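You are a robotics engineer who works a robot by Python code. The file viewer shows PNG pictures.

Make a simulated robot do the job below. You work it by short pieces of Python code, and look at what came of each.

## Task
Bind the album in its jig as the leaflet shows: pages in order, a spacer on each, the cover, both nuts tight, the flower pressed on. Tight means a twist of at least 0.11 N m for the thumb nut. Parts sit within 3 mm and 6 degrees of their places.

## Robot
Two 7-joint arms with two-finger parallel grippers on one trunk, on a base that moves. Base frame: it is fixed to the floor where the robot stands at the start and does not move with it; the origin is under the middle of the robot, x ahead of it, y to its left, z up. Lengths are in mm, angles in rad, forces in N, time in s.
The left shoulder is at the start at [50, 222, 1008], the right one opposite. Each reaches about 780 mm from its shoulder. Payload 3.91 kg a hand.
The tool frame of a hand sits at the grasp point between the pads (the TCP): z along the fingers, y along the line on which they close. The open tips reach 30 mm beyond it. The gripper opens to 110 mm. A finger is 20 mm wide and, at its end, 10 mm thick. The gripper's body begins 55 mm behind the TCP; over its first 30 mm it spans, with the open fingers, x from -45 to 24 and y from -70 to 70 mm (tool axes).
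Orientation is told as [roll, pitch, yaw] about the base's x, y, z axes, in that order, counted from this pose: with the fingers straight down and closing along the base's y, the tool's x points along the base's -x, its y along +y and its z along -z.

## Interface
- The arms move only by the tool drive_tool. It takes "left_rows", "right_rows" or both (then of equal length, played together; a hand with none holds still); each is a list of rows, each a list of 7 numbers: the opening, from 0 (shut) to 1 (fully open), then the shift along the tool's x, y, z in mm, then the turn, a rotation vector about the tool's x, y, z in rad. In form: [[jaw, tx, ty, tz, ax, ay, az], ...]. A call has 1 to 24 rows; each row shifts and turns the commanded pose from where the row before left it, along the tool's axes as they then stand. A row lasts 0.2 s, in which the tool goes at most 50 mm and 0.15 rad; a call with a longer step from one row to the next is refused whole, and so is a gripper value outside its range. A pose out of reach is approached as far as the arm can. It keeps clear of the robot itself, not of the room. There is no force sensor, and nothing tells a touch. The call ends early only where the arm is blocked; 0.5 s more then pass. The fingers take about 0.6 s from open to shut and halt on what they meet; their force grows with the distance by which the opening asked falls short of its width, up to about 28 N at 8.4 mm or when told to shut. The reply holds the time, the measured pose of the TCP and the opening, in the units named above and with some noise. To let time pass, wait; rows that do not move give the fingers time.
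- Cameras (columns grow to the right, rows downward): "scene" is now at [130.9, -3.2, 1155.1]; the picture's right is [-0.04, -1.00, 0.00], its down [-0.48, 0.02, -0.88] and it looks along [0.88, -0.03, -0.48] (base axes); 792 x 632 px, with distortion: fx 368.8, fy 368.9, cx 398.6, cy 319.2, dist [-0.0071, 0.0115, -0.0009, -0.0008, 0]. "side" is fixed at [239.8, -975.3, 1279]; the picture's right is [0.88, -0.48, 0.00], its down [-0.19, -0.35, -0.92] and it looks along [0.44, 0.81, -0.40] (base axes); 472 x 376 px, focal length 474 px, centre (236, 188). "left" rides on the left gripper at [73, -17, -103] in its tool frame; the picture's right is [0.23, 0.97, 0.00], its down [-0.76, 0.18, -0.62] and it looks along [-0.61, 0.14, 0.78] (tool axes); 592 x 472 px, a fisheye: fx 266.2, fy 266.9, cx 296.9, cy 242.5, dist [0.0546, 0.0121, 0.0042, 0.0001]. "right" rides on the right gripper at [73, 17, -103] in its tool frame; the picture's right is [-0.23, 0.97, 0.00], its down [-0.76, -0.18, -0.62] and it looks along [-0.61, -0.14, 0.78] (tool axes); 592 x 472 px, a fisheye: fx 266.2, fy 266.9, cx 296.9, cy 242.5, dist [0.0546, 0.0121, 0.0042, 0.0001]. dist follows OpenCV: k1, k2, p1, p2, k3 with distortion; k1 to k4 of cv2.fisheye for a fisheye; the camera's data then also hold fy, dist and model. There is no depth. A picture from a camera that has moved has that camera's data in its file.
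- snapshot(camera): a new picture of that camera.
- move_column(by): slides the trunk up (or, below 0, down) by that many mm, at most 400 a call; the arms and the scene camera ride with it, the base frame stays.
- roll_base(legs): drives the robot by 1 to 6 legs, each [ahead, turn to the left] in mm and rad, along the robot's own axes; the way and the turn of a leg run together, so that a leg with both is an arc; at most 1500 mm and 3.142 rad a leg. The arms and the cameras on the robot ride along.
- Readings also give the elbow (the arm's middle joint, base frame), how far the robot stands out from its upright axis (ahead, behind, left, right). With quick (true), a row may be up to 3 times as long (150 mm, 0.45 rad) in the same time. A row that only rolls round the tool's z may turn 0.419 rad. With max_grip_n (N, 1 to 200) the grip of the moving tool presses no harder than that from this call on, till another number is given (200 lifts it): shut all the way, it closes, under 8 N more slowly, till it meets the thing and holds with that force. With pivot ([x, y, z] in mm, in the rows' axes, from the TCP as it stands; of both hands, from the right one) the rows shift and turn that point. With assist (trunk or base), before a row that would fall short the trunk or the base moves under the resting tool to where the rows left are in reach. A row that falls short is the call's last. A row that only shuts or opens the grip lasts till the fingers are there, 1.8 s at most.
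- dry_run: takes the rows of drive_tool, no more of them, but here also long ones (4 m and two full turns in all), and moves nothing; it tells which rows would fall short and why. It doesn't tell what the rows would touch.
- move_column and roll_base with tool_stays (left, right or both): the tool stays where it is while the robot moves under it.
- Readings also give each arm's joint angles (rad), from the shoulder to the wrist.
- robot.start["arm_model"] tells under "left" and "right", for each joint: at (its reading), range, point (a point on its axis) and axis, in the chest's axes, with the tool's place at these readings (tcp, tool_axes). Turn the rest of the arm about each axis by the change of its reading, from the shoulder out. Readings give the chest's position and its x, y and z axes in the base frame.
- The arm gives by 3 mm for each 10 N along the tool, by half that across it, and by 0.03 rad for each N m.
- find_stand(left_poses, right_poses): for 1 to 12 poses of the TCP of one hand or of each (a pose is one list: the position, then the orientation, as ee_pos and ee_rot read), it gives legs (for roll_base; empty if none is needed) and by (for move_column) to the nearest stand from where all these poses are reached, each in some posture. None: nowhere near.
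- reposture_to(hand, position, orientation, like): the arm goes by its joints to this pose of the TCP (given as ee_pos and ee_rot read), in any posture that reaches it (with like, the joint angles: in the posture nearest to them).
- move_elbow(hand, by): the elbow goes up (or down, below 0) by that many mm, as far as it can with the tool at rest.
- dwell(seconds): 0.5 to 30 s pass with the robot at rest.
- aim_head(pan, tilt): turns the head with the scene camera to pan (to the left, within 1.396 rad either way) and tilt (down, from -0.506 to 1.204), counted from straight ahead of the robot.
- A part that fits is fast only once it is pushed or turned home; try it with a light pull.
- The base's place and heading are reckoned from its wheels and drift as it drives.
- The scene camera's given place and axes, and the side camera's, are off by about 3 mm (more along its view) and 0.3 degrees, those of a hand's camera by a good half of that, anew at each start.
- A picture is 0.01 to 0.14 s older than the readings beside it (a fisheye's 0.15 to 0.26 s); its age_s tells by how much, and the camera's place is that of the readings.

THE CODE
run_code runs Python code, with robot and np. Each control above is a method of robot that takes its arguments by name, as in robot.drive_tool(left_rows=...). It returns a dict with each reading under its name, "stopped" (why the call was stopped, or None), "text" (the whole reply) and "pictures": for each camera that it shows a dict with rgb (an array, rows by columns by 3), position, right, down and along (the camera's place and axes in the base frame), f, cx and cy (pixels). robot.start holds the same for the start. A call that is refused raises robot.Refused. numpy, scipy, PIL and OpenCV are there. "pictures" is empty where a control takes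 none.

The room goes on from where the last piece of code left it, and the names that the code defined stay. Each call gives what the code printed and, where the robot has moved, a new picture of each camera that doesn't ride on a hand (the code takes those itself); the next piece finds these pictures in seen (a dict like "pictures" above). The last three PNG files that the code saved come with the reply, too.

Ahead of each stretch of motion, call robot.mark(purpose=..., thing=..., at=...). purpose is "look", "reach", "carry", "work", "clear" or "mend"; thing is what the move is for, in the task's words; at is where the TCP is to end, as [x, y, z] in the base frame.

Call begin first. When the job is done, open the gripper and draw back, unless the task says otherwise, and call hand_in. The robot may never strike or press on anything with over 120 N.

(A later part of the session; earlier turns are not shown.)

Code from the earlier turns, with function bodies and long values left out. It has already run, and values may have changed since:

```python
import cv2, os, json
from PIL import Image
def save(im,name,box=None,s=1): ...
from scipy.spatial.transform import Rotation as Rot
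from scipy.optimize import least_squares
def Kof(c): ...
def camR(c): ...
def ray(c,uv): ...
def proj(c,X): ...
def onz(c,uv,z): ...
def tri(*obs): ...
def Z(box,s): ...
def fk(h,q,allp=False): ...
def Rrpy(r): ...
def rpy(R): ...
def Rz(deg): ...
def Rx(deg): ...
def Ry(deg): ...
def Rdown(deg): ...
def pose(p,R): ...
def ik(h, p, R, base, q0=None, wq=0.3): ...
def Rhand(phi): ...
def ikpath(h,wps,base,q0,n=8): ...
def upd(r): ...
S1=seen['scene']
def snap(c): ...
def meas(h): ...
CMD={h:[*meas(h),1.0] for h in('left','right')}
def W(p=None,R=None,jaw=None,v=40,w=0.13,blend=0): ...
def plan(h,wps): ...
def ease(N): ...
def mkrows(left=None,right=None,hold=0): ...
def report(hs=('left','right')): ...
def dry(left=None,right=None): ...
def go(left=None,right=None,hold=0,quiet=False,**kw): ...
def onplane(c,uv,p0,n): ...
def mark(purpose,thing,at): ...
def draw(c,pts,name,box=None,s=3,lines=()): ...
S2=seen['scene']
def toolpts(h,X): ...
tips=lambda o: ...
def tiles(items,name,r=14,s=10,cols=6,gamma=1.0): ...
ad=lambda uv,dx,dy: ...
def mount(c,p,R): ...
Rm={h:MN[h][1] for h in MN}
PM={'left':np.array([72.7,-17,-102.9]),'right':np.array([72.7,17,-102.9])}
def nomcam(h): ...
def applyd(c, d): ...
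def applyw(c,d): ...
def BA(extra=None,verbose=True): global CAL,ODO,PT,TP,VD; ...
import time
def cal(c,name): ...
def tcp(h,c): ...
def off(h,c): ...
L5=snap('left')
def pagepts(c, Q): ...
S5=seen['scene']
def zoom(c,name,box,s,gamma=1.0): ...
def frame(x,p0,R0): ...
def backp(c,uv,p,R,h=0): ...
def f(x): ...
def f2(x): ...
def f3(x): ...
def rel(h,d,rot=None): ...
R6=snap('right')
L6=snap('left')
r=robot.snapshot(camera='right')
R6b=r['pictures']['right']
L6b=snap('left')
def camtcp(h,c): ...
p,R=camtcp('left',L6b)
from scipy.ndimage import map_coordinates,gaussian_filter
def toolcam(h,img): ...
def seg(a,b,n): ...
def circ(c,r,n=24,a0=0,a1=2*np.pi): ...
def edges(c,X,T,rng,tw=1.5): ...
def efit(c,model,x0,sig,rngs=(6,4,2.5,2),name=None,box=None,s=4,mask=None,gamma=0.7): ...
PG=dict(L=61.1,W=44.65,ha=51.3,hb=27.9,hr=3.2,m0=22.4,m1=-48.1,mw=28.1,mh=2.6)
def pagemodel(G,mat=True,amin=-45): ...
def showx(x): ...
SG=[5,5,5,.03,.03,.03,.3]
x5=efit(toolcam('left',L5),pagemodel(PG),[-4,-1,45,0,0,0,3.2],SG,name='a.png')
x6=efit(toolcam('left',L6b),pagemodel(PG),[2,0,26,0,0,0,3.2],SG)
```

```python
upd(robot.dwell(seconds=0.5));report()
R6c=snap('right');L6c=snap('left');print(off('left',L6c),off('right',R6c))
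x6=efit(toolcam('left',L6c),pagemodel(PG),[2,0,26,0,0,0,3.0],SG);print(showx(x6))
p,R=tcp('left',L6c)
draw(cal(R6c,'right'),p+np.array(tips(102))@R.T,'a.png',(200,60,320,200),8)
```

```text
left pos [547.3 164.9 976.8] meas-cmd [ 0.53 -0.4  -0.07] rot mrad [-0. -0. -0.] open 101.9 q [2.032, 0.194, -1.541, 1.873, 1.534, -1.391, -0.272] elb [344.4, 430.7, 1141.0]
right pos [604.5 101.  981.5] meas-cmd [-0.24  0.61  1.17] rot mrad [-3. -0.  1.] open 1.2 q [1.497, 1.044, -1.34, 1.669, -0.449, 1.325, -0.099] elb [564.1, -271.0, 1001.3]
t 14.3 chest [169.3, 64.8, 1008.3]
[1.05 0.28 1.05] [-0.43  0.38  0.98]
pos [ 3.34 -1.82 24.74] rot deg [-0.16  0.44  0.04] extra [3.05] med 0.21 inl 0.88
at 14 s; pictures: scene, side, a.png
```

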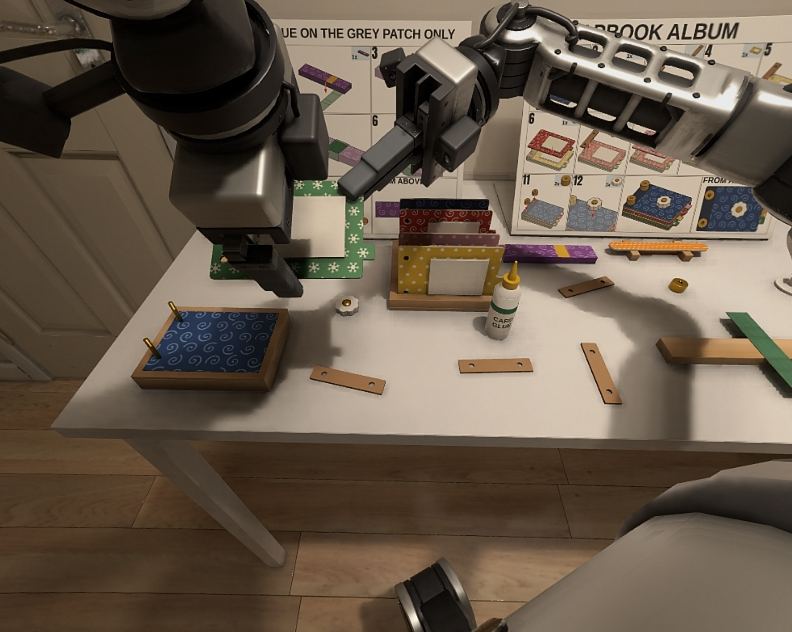

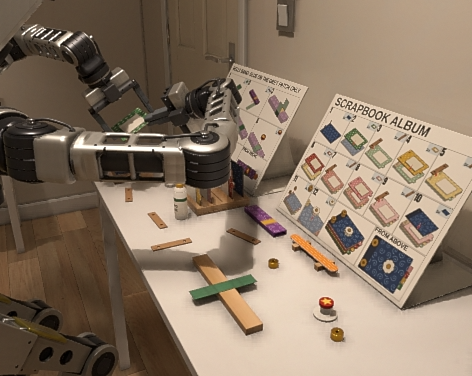

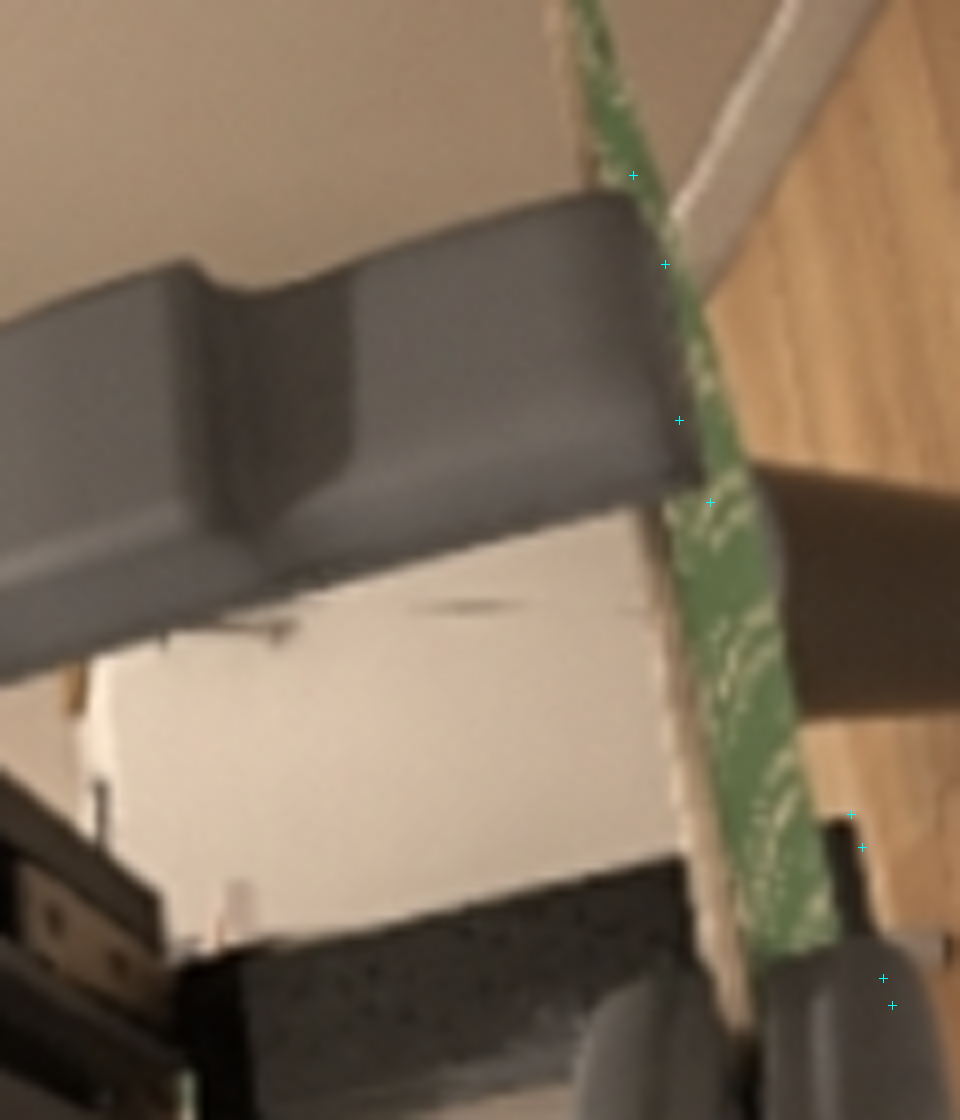

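```python
p,R=rel('left',[0,-1.6,0])
go(left=[W(p,jaw=80/110)],hold=4,max_grip_n=12)
L7=snap('left');R7=snap('right')
x7=efit(toolcam('left',L7),pagemodel(PG),[3,0,25,0,0,0,3.0],SG,name='a.png');print(showx(x7))
save(R7['rgb'],'b.png',(200,60,320,200),8)
```

```text
left pos [546.3 167.4 977.7] meas-cmd [0.91 2.1  1.63] rot mrad [ 2. -0. -0.] open 89.4 q [2.032, 0.194, -1.539, 1.88, 1.534, -1.393, -0.267] elb [344.1, 432.0, 1139.0]
t 15.5 chest [169.3, 64.8, 1008.3]
pos [ 3.2   0.   25.43] rot deg [0.13 0.5  0.1 ] extra [3.08] med 0.23 inl 0.88
at 16 s; pictures: scene, side, a.png, b.png
```

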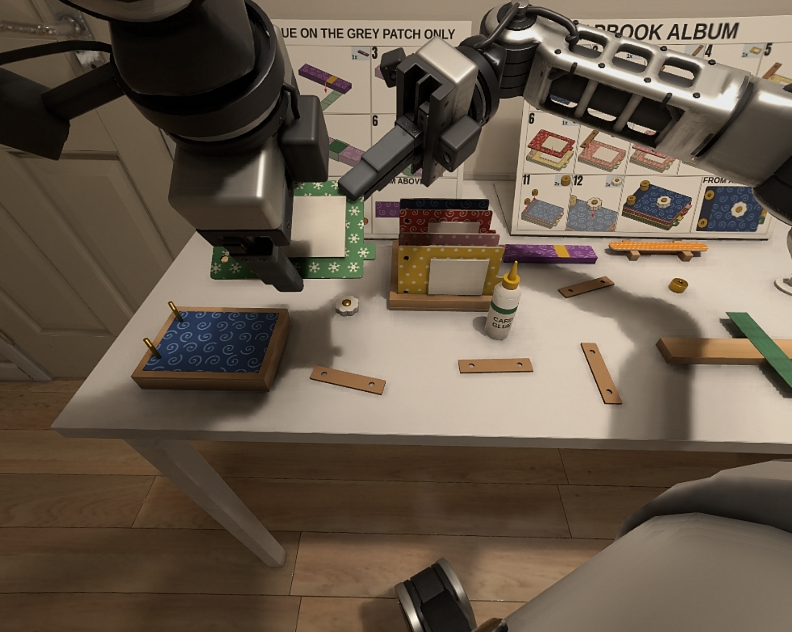

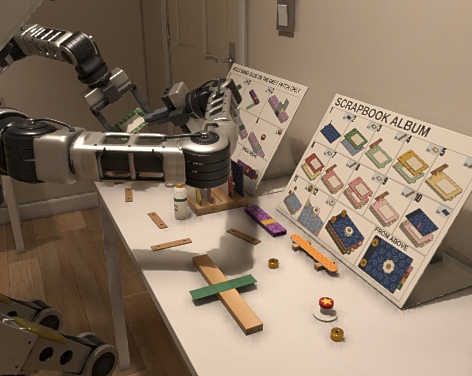

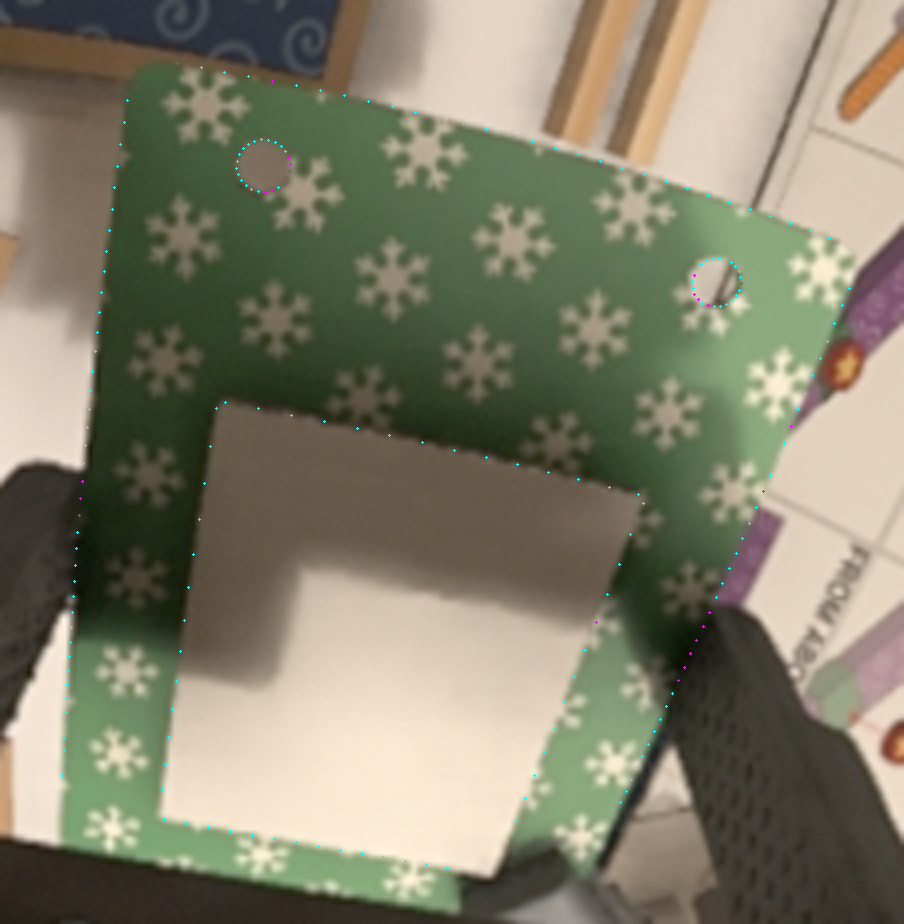

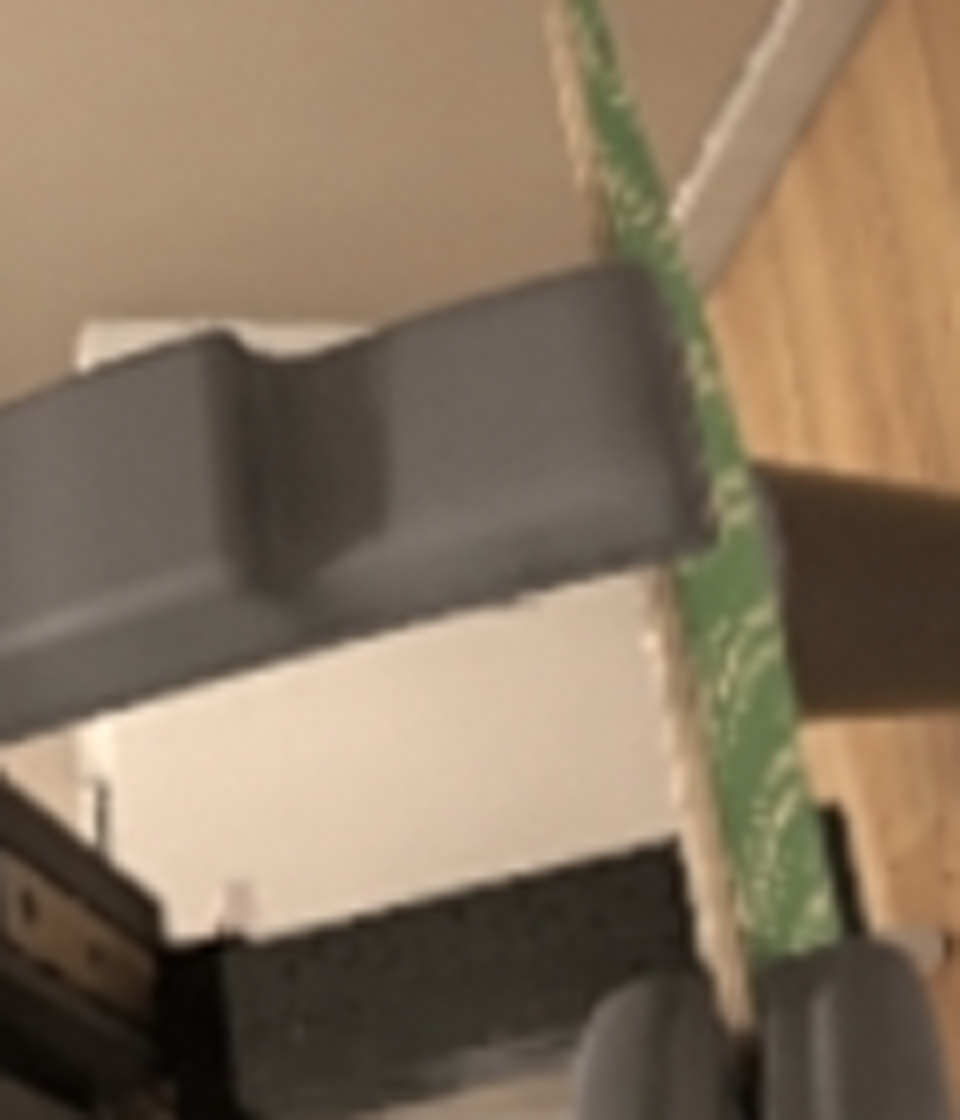

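```python
HO_Lgrip=[np.array(CMD['left'][0]),CMD['left'][1]];HO_Rcmd=[np.array(CMD['right'][0]),CMD['right'][1]]
JY=-2.6
RJ=Rdown(-90+JY)
pm=(PT['post_near_top']+PT['post_far_top'])/2
lp=np.array([pm[0],pm[1],0])-(54.5+17)*RJ[:,0]+[0,0,872]
s2=(PT['s2 hL']+PT['s2 hR'])/2
Rs2=Rdown(180.7)
wl=[W(CMD['left'][0]+[0,30,0],v=20,blend=12),W(lp+[0,-10,20],RJ,blend=15),W(lp,v=20)]
wr=[W(rel('right',[0,0,-40])[0],v=30,blend=15),W([s2[0]-5,s2[1]+5,935],Rs2,jaw=104/110,blend=25),W([s2[0],s2[1],862],v=30)]
mark('clear','green page',rel('right',[0,0,-40])[0])
go(right=[W(jaw=18/110)],hold=1,quiet=True)
dry(left=wl,right=wr)
mark('carry','green page',lp)
go(left=wl,right=wr,hold=2)
L8=snap('left');R8=snap('right');print(off('left',L8),off('right',R8))
x8=efit(toolcam('left',L8),pagemodel(PG),x7[0],SG);print(showx(x8))
draw(cal(L8,'left'),[PT['post_near_top'],PT['post_far_top']],'a.png',(150,0,450,290),4)
draw(cal(R8,'right'),[PT['s2 hL'],PT['s2 hR'],PT['glue tip']],'b.png',None,2)
```

```text
rows 17
every row is in reach
left pos [567.8 265.5 872.7] meas-cmd [ 0.73 -0.59  0.7 ] rot mrad [-3. -1.  1.] open 89.5 q [1.787, 0.264, -1.681, 1.524, 1.784, -1.527, -0.805] elb [353.8, 462.6, 1068.3]
right pos [542.8 -36.4 860.4] meas-cmd [-0.2  -0.73 -1.6 ] rot mrad [-6.  3.  5.] open 104.0 q [1.782, 1.265, -1.618, 2.389, -1.412, 1.635, 1.543] elb [520.8, -320.5, 1031.4]
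t 20.2 chest [169.2, 64.1, 1009.1]
[ 0.66 -0.6  -0.32] [-0.61 -1.83 -0.76]
pos [ 3.14 -0.05 25.54] rot deg [0.02 0.45 0.02] extra [3.03] med 0.19 inl 0.95
at 20 s; pictures: scene, side, a.png, b.png
```

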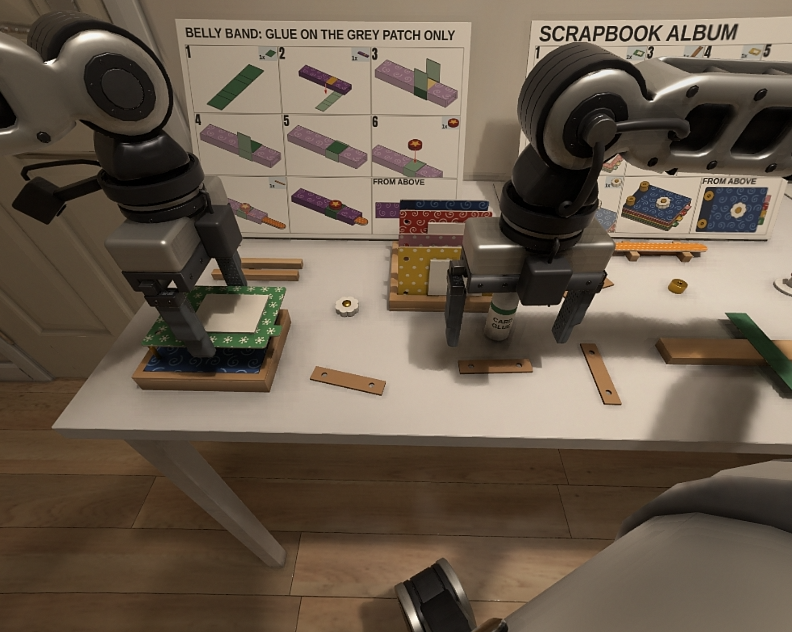

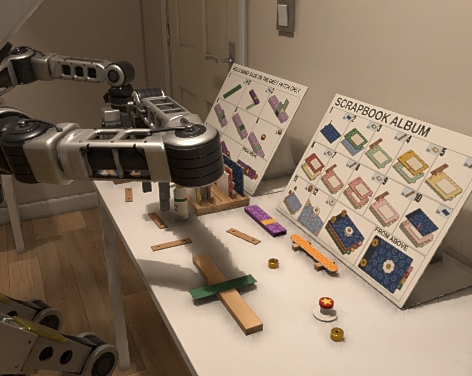

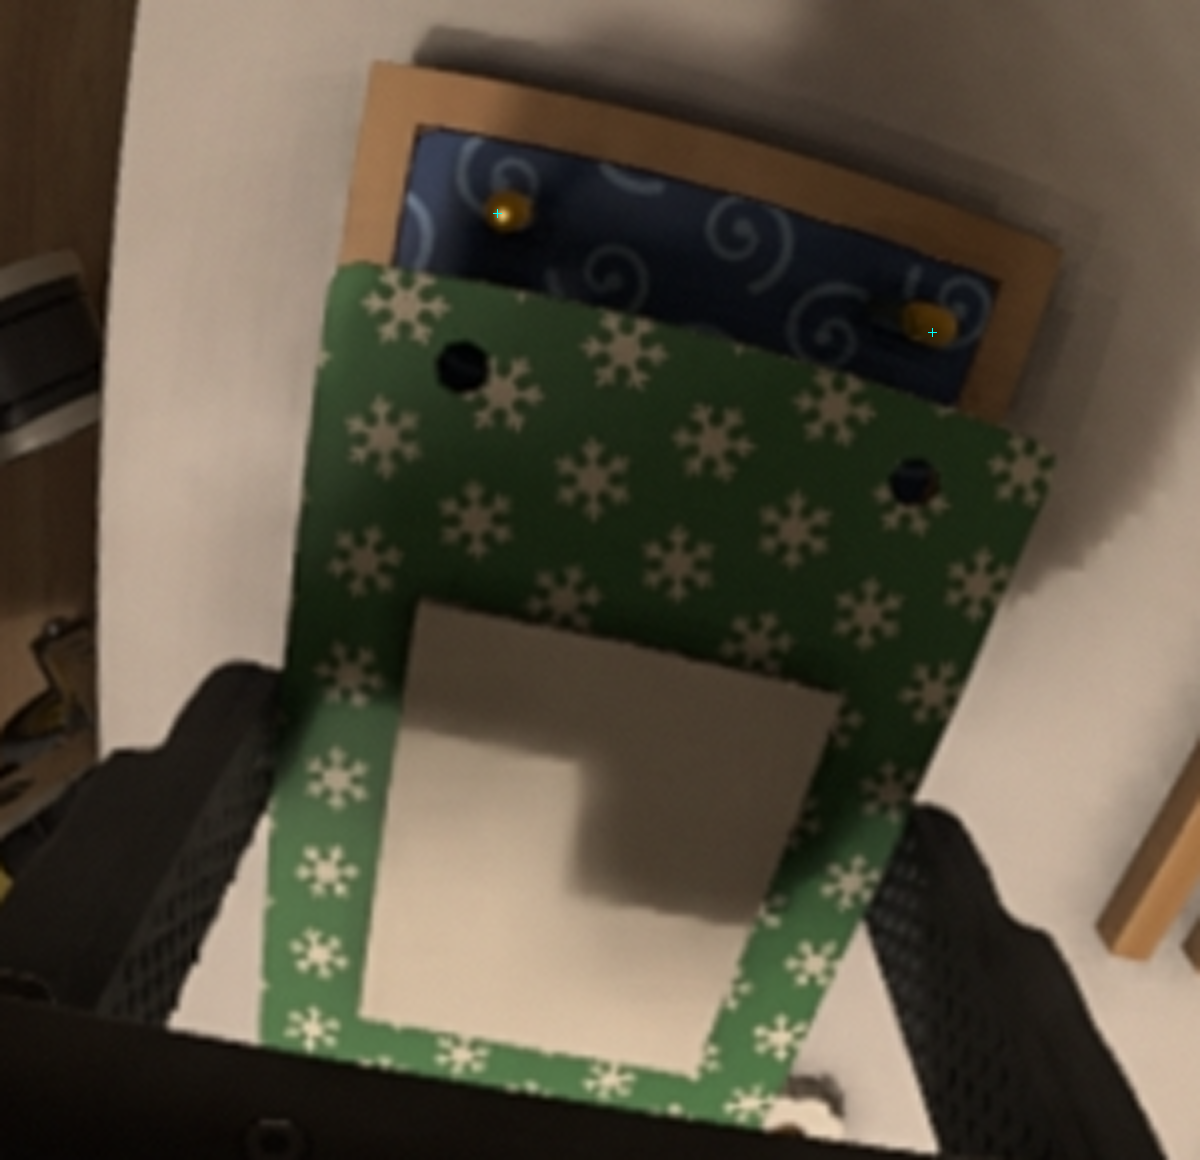

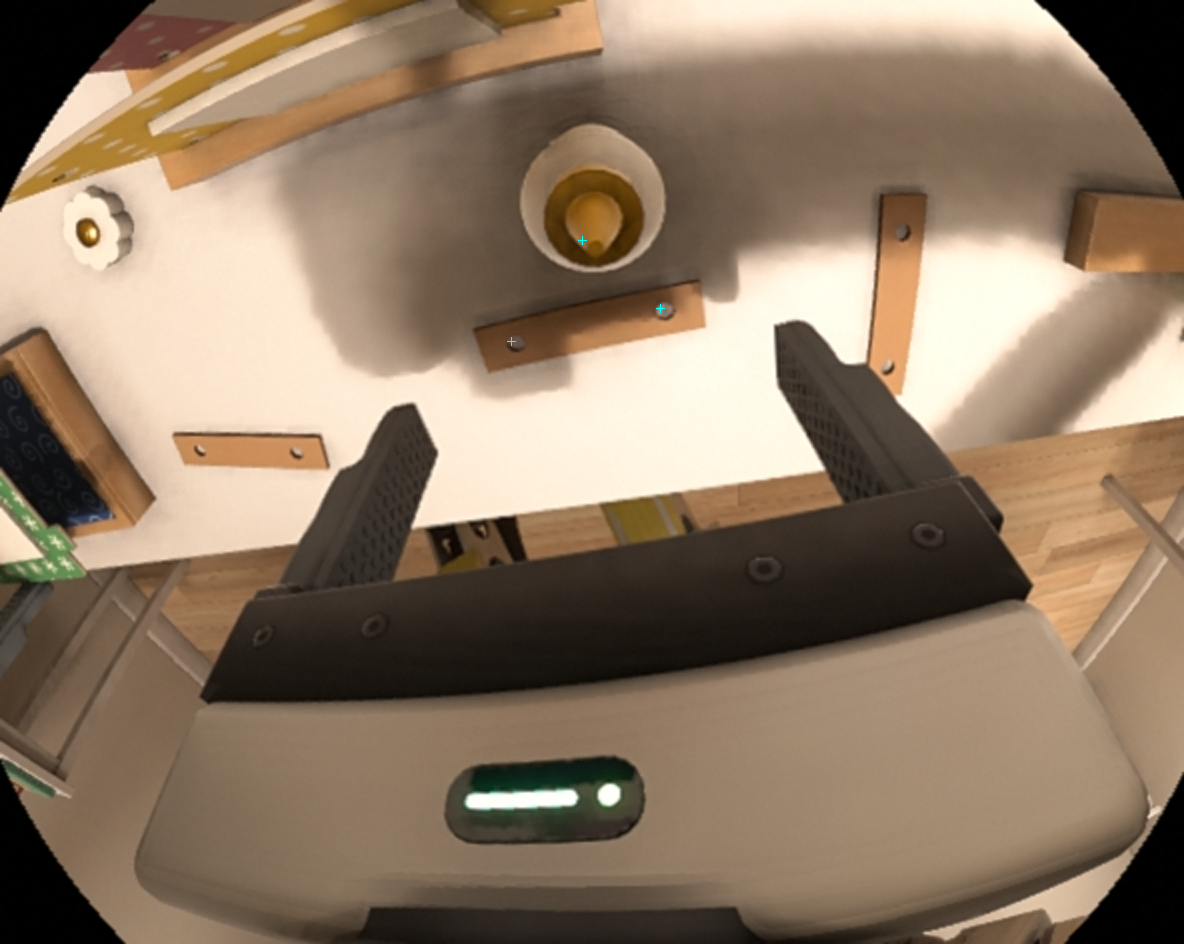

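```python
def snapn(c,n=4):
    L=[snap(c) for i in range(n)];o=dict(L[0]);o['rgb']=np.mean([a['rgb'] for a in L],0).round().astype(np.uint8);return o
L8=snapn('left')
z8=Z((150,0),4)
c8=toolcam('left',L8)
hol=lambda x,G=PG:np.array([[G['ha'],-G['hb'],0],[G['ha'],G['hb'],0]])@Rot.from_rotvec(x[3:6]).as_matrix().T+x[:3]
uh=proj(c8,hol(x8[0]))
tiles([(L8,z8(507,212)),(L8,z8(933,326)),(L8,uh[0]),(L8,uh[1])],'a.png',r=16,s=18,cols=2,gamma=0.6)
print(hol(x8[0]))
```

```text
[[ 54.45 -27.94  25.12]
 [ 54.43  27.86  25.14]]
at 20 s; pictures: a.png
```

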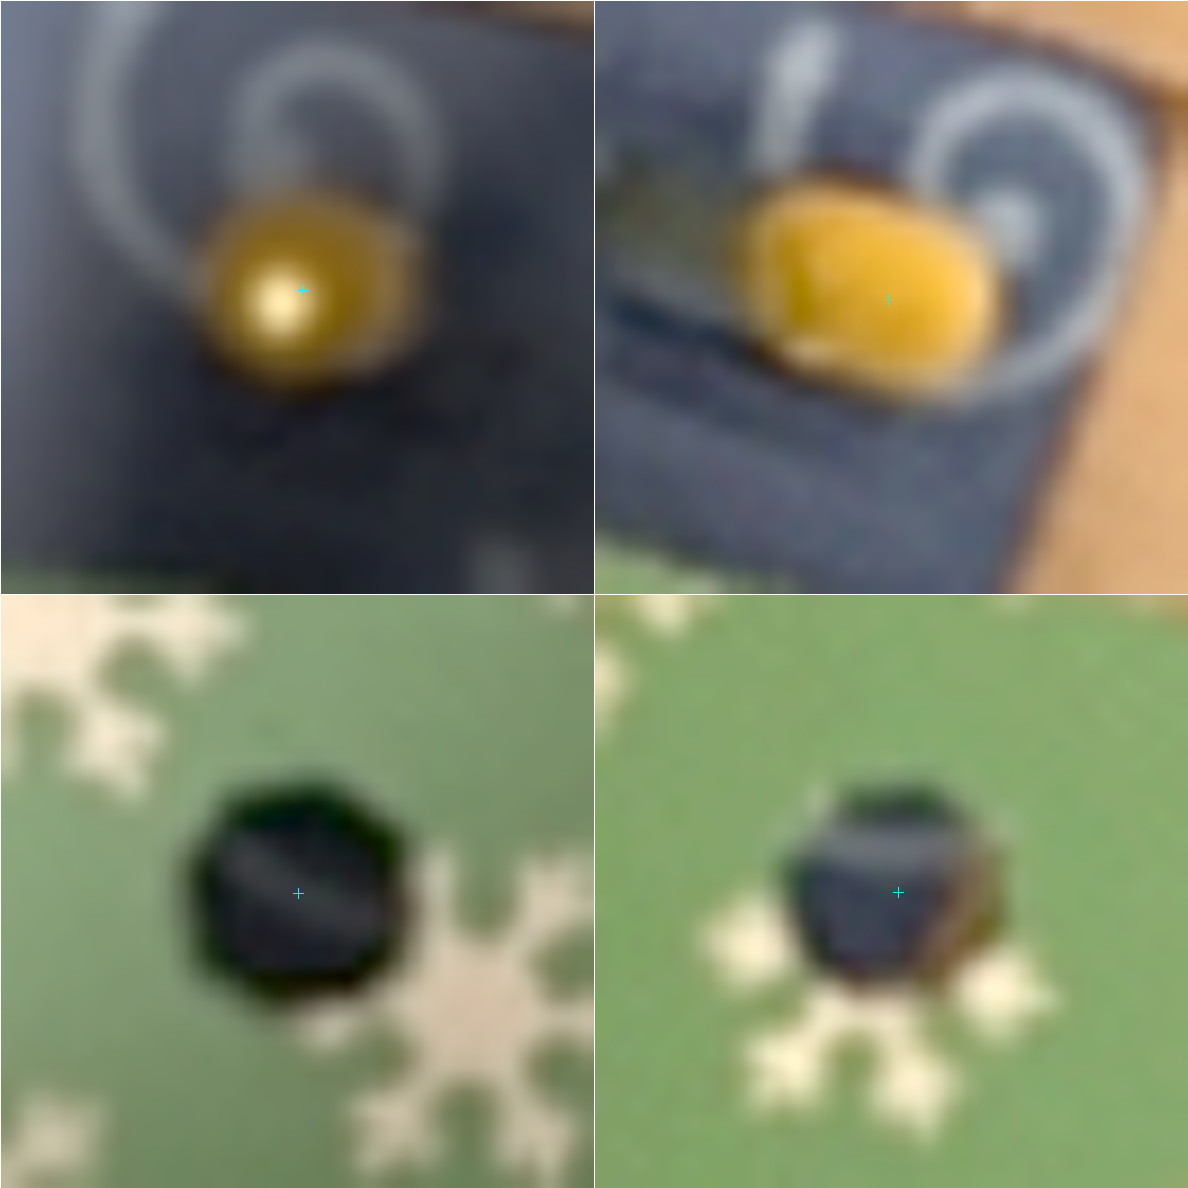

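```python
c7=cal(R7,'right')
u1=proj(c7,[PT['post_near_top'],PT['post_far_top']])
Rav=dict(R7);Rav['rgb']=np.mean([a['rgb'] for a in(R6c,R7)],0).astype(np.uint8)
u2=proj(cal(S1,'scene'),[PT['post_near_top'],PT['post_far_top']])
Sav=dict(S1);Sav['rgb']=np.mean([a['rgb'] for a in(S1,S2,S5)],0).astype(np.uint8)
tiles([(R6c,u1[0]+[8,3]),(R6c,u1[1]+[8,3]),(Sav,u2[0]+[6,8]),(Sav,u2[1]+[6,8])],'a.png',r=18,s=16,cols=2,gamma=0.9)
```

```text
at 20 s; pictures: a.png
```

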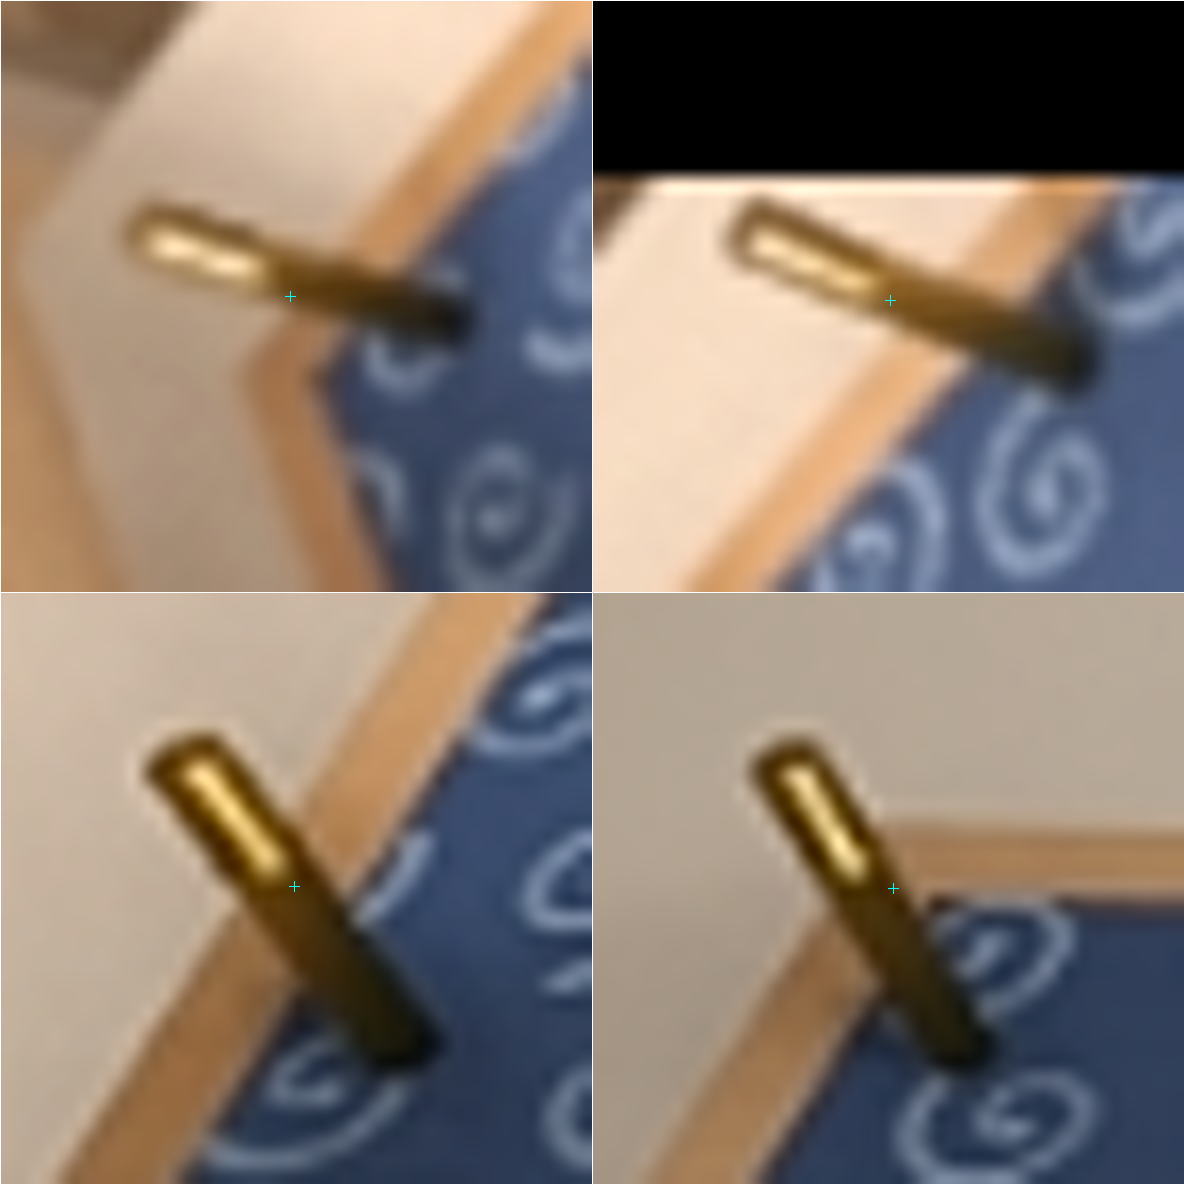

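```python
un=np.array(z8(507,212))+[0,0.1];uf=np.array(z8(933,326))+[1.2,0.25]
def pair(c,ua,ub,d=55.8):
    z=least_squares(lambda z:np.linalg.norm(onz(c,ua,z[0])-onz(c,ub,z[0]))-d,[35]).x[0]
    return np.array([onz(c,ua,z),onz(c,ub,z)])
Pt=pair(c8,un,uf);print(Pt,'yaw deg',np.degrees(np.arctan2(-(Pt[1]-Pt[0])[0],(Pt[1]-Pt[0])[1])))
pl,Rl=tcp('left',L8);print(pl+Pt@Rl.T)
for k,uv in {'jig NL':z8(371,61),'jig FL':z8(1064,246),'back NL':z8(417,126),'back FL':z8(1000,280)}.items(): print(k,onz(c8,uv,70))
print(np.linalg.norm(PT['jig NR']-PT['jig FR']),np.linalg.norm(PT['back NR']-PT['back FR']))
for z in (36,37,38,39,40):print(z,onz(c8,un,z),onz(c8,uf,z))
```

```text
[[ 72.61 -27.33  38.76]
 [ 73.05  28.47  38.76]] yaw deg -0.4523193841084458
[[543.64 339.1  832.66]
 [599.4  337.11 832.72]]
jig NL [ 91.18 -53.38  70.  ]
jig FL [92.28 53.68 70.  ]
back NL [ 82.84 -44.99  70.  ]
back FL [83.55 45.56 70.  ]
105.84803608211965 89.63925867411906
36 [ 72.61 -27.13  36.  ] [73.04 27.59 36.  ]
37 [ 72.61 -27.2   37.  ] [73.04 27.91 37.  ]
38 [ 72.61 -27.27  38.  ] [73.05 28.23 38.  ]
39 [ 72.61 -27.34  39.  ] [73.05 28.55 39.  ]
40 [ 72.62 -27.41  40.  ] [73.06 28.87 40.  ]
at 20 s; pictures: none, as the robot has not moved
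```

```python
def align(Hs,Ps):
    a=Hs[1]-Hs[0];b=Ps[1]-Ps[0];th=np.arctan2(a[0]*b[1]-a[1]*b[0],a[:2]@b[:2])
    Rr=Rot.from_rotvec([0,0,th]).as_matrix();d=Ps.mean(0)-Rr@Hs.mean(0);return d,th
d,th=align(hol(x8[0]),Pt);print(d,th)
d[2]-=1.6+2.5
def toolshift(X,d,th): return (np.array(X)-d)@Rot.from_rotvec([0,0,th]).as_matrix()
P9=toolshift(Pt,d,th)
p,R=rel('left',d,[0,0,th]);go(left=[W(p,R,v=10)],hold=2)
L9=snapn('left');c9=toolcam('left',L9)
x9=efit(c9,pagemodel(PG),x8[0],SG);print(showx(x9))
def rings(c,items,name,r=12,s=22,gamma=0.6,cols=2):
    T=[]
    for cen,rs in items:
        uv=proj(c,cen);u,v=int(round(uv[0])),int(round(uv[1]))
        im=c['rgb'][v-r:v+r+1,u-r:u+r+1].astype(float);im=(255*(im/im.max())**gamma).astype(np.uint8)
        im=cv2.resize(im,None,fx=s,fy=s,interpolation=cv2.INTER_CUBIC);im2=im.copy()
        for X,rad,col in rs:
            q=(proj(c,circ(X,rad,36)[0])-[u-r,v-r]+.5)*s-.5
            for a in q: cv2.circle(im2,(int(round(a[0])),int(round(a[1]))),2,col,-1)
        T.append(np.vstack([im,im2]))
    Image.fromarray(np.hstack(T)).save(name)
H9=hol(x9[0]);print(H9,P9)
rings(c9,[(H9[i],[(H9[i],3.03,(0,255,255)),(P9[i],2.5,(255,0,0))]) for i in(0,1)],'a.png')
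save(L9['rgb'],'b.png',(200,10,440,150),5)
```

```text
[18.4   1.06 13.63] -0.008230674542106084
left pos [568.6 285.3 863.3] meas-cmd [-0.36  0.88  0.83] rot mrad [-3. -3. -7.] open 89.5 q [1.768, 0.304, -1.691, 1.524, 1.763, -1.518, -0.845] elb [346.4, 470.2, 1062.1]
t 21.5 chest [169.3, 64.1, 1009.1]
pos [ 3.15 -0.07 25.55] rot deg [-0.05  0.43 -0.01] extra [3.03] med 0.22 inl 0.91
[[ 54.44 -27.97  25.19]
 [ 54.45  27.83  25.14]] [[ 54.45 -27.94  29.23]
 [ 54.43  27.86  29.23]]
at 22 s; pictures: scene, side, a.png, b.png
```

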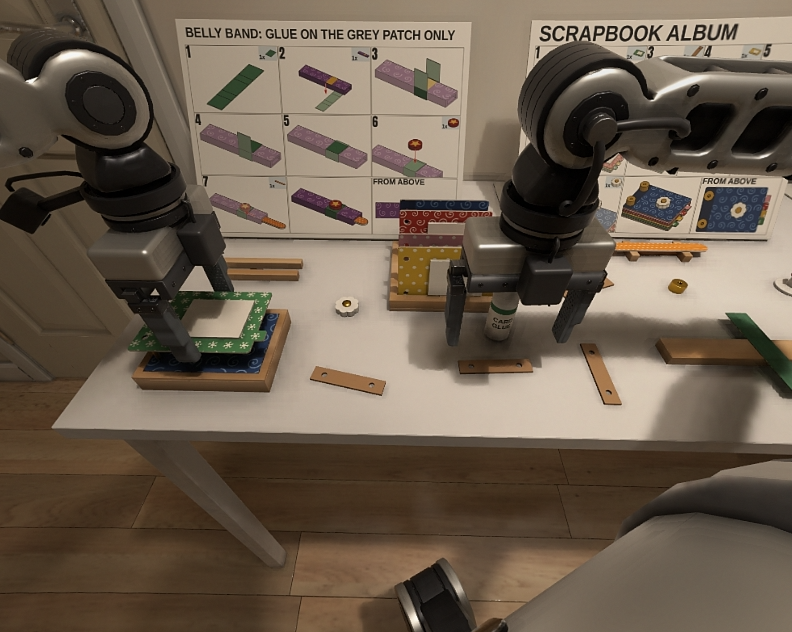

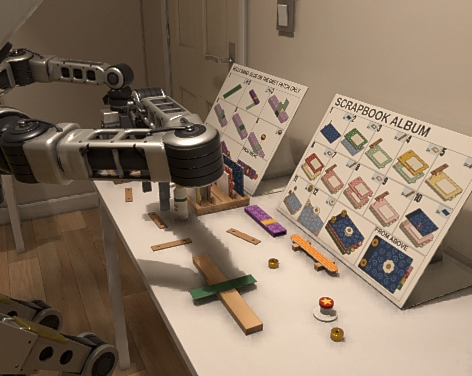

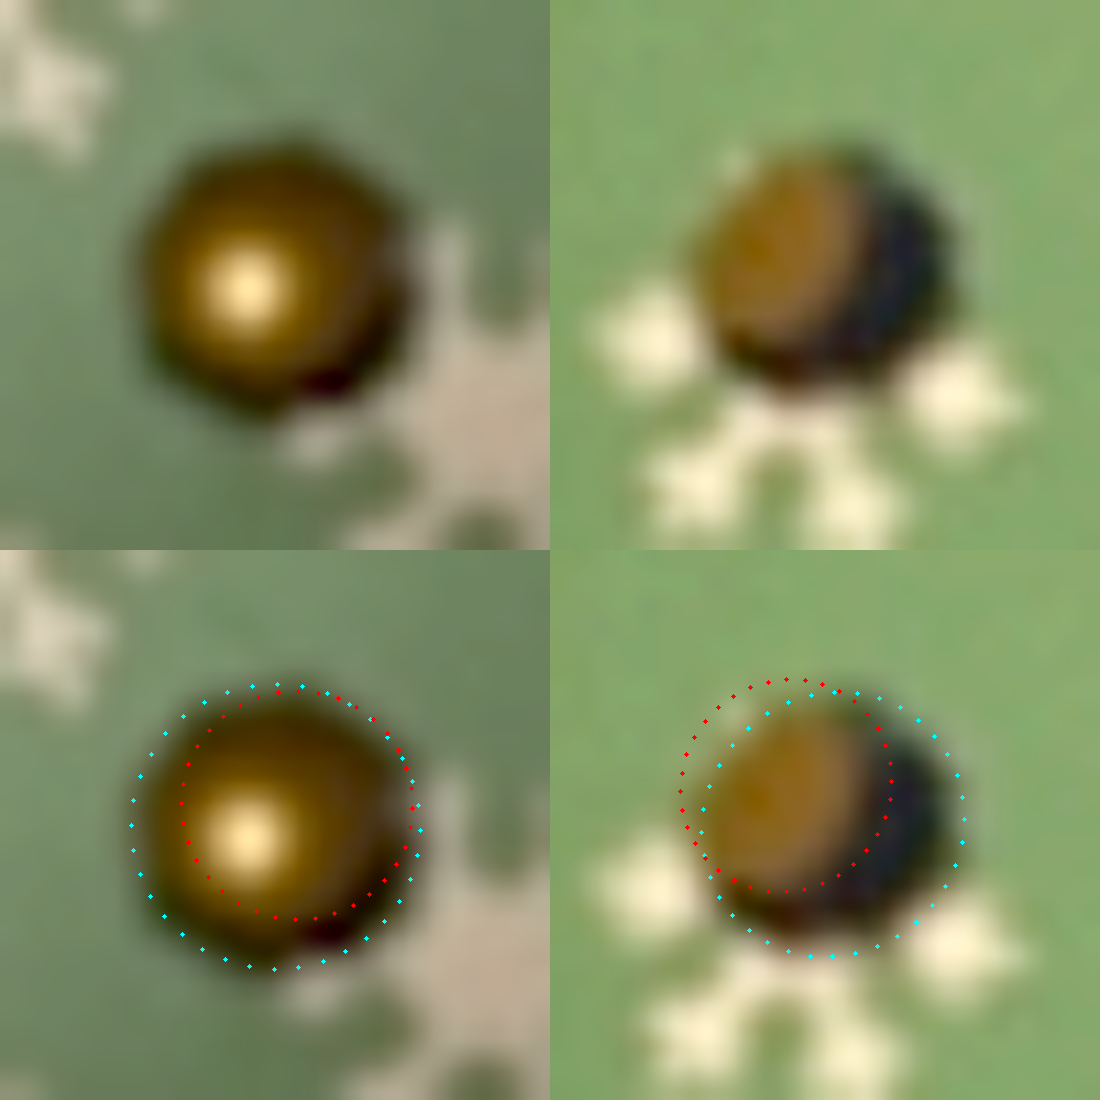

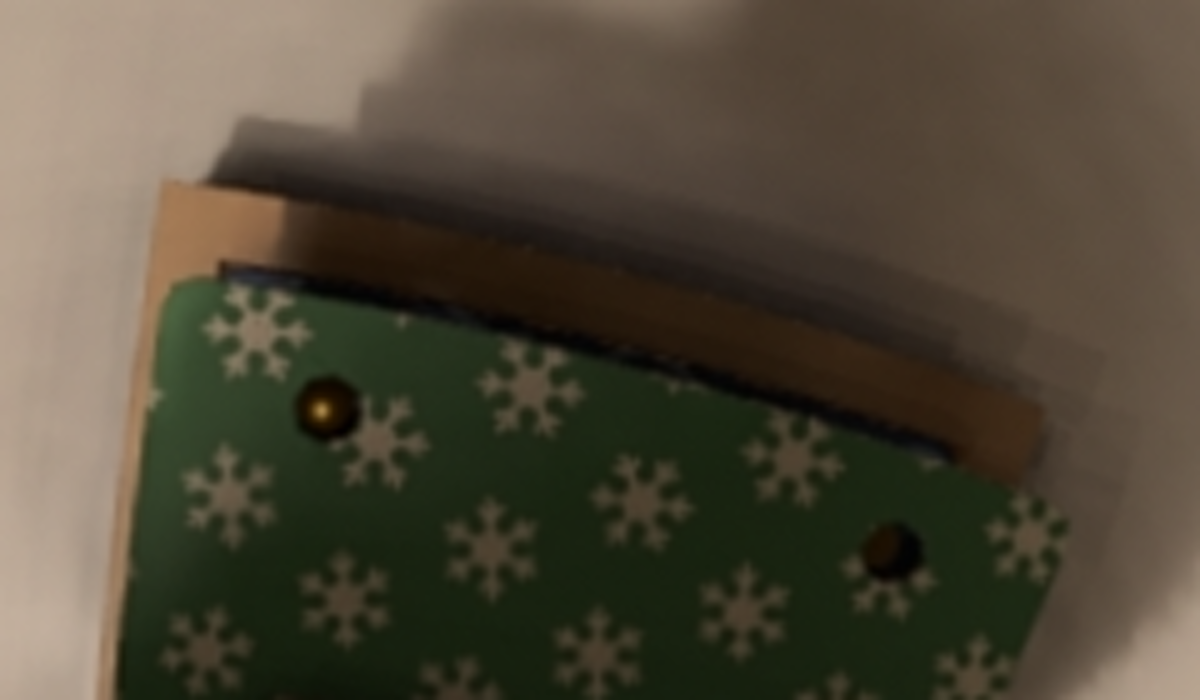

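```python
# jig frame: origin between post tops, a toward hole end, b toward far post, c down
def jigmodel(parts):
    def m(x):
        ao,ai,wo,wi,h=x[6:11];S=[]
        if 'o' in parts:S+=[seg((ao,-wo+1,h),(ao,wo-1,h),40)]
        if 'i' in parts:S+=[seg((ai,-wi+1,h),(ai,wi-3,h),30)]
        S+=[seg((ao-1,-wo,h),(parts.get('n',0),-wo,h),24),seg((ao-1,wo,h),(parts.get('f',8),wo,h),10)]
        if 'in' in parts:S+=[seg((ai-1,-wi,h),(parts['in'],-wi,h),10),seg((ai-1,wi,h),(parts['in'],wi,h),10)]
        R=Rot.from_rotvec(x[3:6]).as_matrix()
        return np.vstack([a for a,b in S])@R.T+x[:3],np.vstack([b for a,b in S])@R.T
    return m
j8=efit(c8,jigmodel({'o':1,'i':1,'n':-8,'f':-5,'in':-6}),[*Pt.mean(0),0,0,-0.008,18.8,10.3,53.2,45,30.5],[.01,.01,.01,.004,.004,.01,1,1,1,1,.3],rngs=(3,2,2),name='a.png',s=5);print(showx(j8))
j9=efit(c9,jigmodel({'o':1,'i':1,'n':-30,'f':7}),[*P9.mean(0),j8[0][3],j8[0][4],0,*j8[0][6:]],[1,1,1,.002,.002,.02,.001,.001,.001,.001,.001],rngs=(3,2,2),name='b.png',s=5);print(showx(j9))
```

```text
pos [72.83  0.57 38.76] rot deg [ 0.44  0.   -0.15] extra [18.6  10.71 53.43 45.52 30.51] med 0.10 inl 0.98
pos [54.   -0.55 29.53] rot deg [ 0.45 -0.01 -0.12] extra [18.6  10.71 53.43 45.52 30.51] med 0.16 inl 0.91
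at 22 s; pictures: a.png, b.png
```

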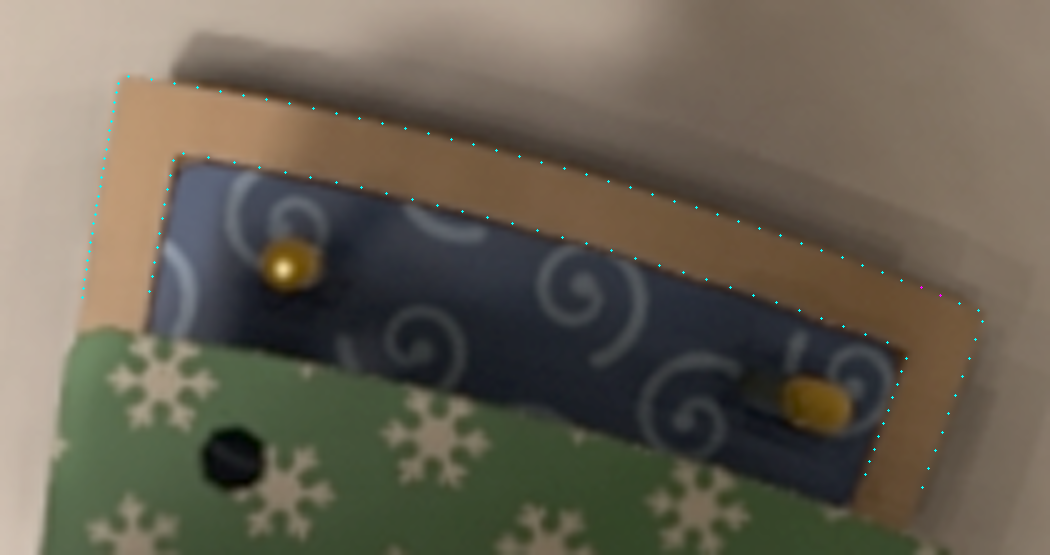

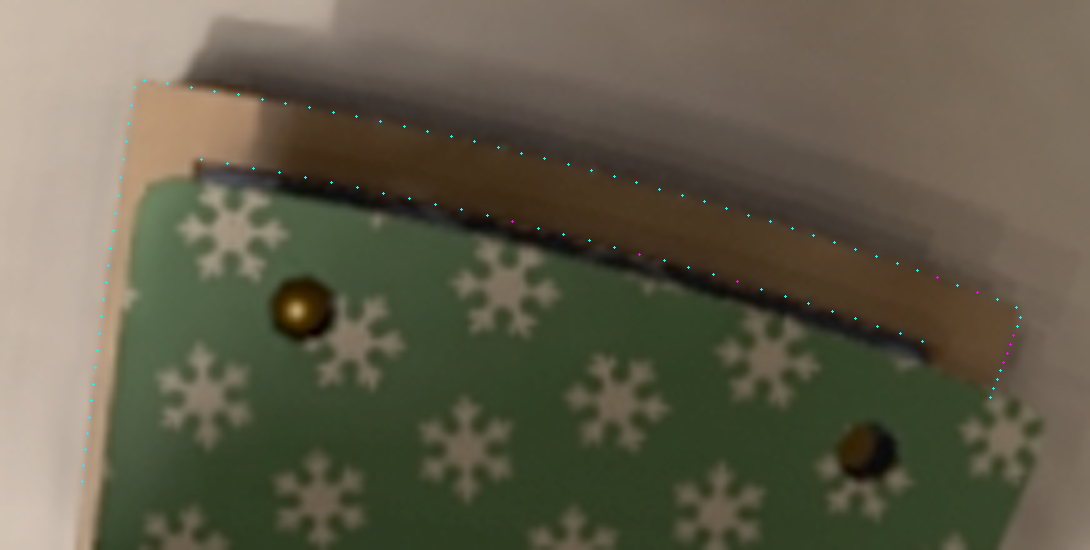

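```python
JX=j8[0].copy()
def jfit(c,guess,parts={'o':1,'i':1,'n':-30,'f':7},name=None,rngs=(3,2,2)):
    return efit(c,jigmodel(parts),[*guess,JX[3],JX[4],-0.002,*JX[6:]],[1,1,1,.002,.002,.02,.001,.001,.001,.001,.001],rngs=rngs,name=name,s=5)
def jposts(x): return np.array([[0,-27.9,0],[0,27.9,0]])@Rot.from_rotvec(x[3:6]).as_matrix().T+x[:3]
p,R=rel('left',[-0.4,-0.5,1.7]);go(left=[W(p,R,v=10)],hold=2)
L10=snapn('left');c10=toolcam('left',L10)
x10=efit(c10,pagemodel(PG),x8[0],SG);print(showx(x10))
j10=jfit(c10,[54.4,0,27.8]);print(showx(j10))
H=hol(x10[0]);Pp=jposts(j10[0]);print(Pp-H)
rings(c10,[(H[i],[(H[i],3.03,(0,255,255)),(Pp[i],2.5,(255,0,0))]) for i in(0,1)],'a.png')
```

```text
left pos [570.7 285.3 861.9] meas-cmd [2.25 1.26 1.13] rot mrad [ 1. -0. -3.] open 89.5 q [1.765, 0.3, -1.693, 1.518, 1.761, -1.518, -0.845] elb [349.5, 468.6, 1060.8]
t 22.2 chest [169.2, 64.0, 1009.1]
pos [ 3.21 -0.06 25.48] rot deg [ 0.03  0.46 -0.01] extra [3.02] med 0.22 inl 0.90
pos [54.06 -0.59 25.82] rot deg [ 0.44 -0.   -0.09] extra [18.6  10.71 53.43 45.52 30.51] med 0.17 inl 0.92
[[-0.49 -0.53  0.55]
 [-0.41 -0.53  0.95]]
at 22 s; pictures: scene, side, a.png
```

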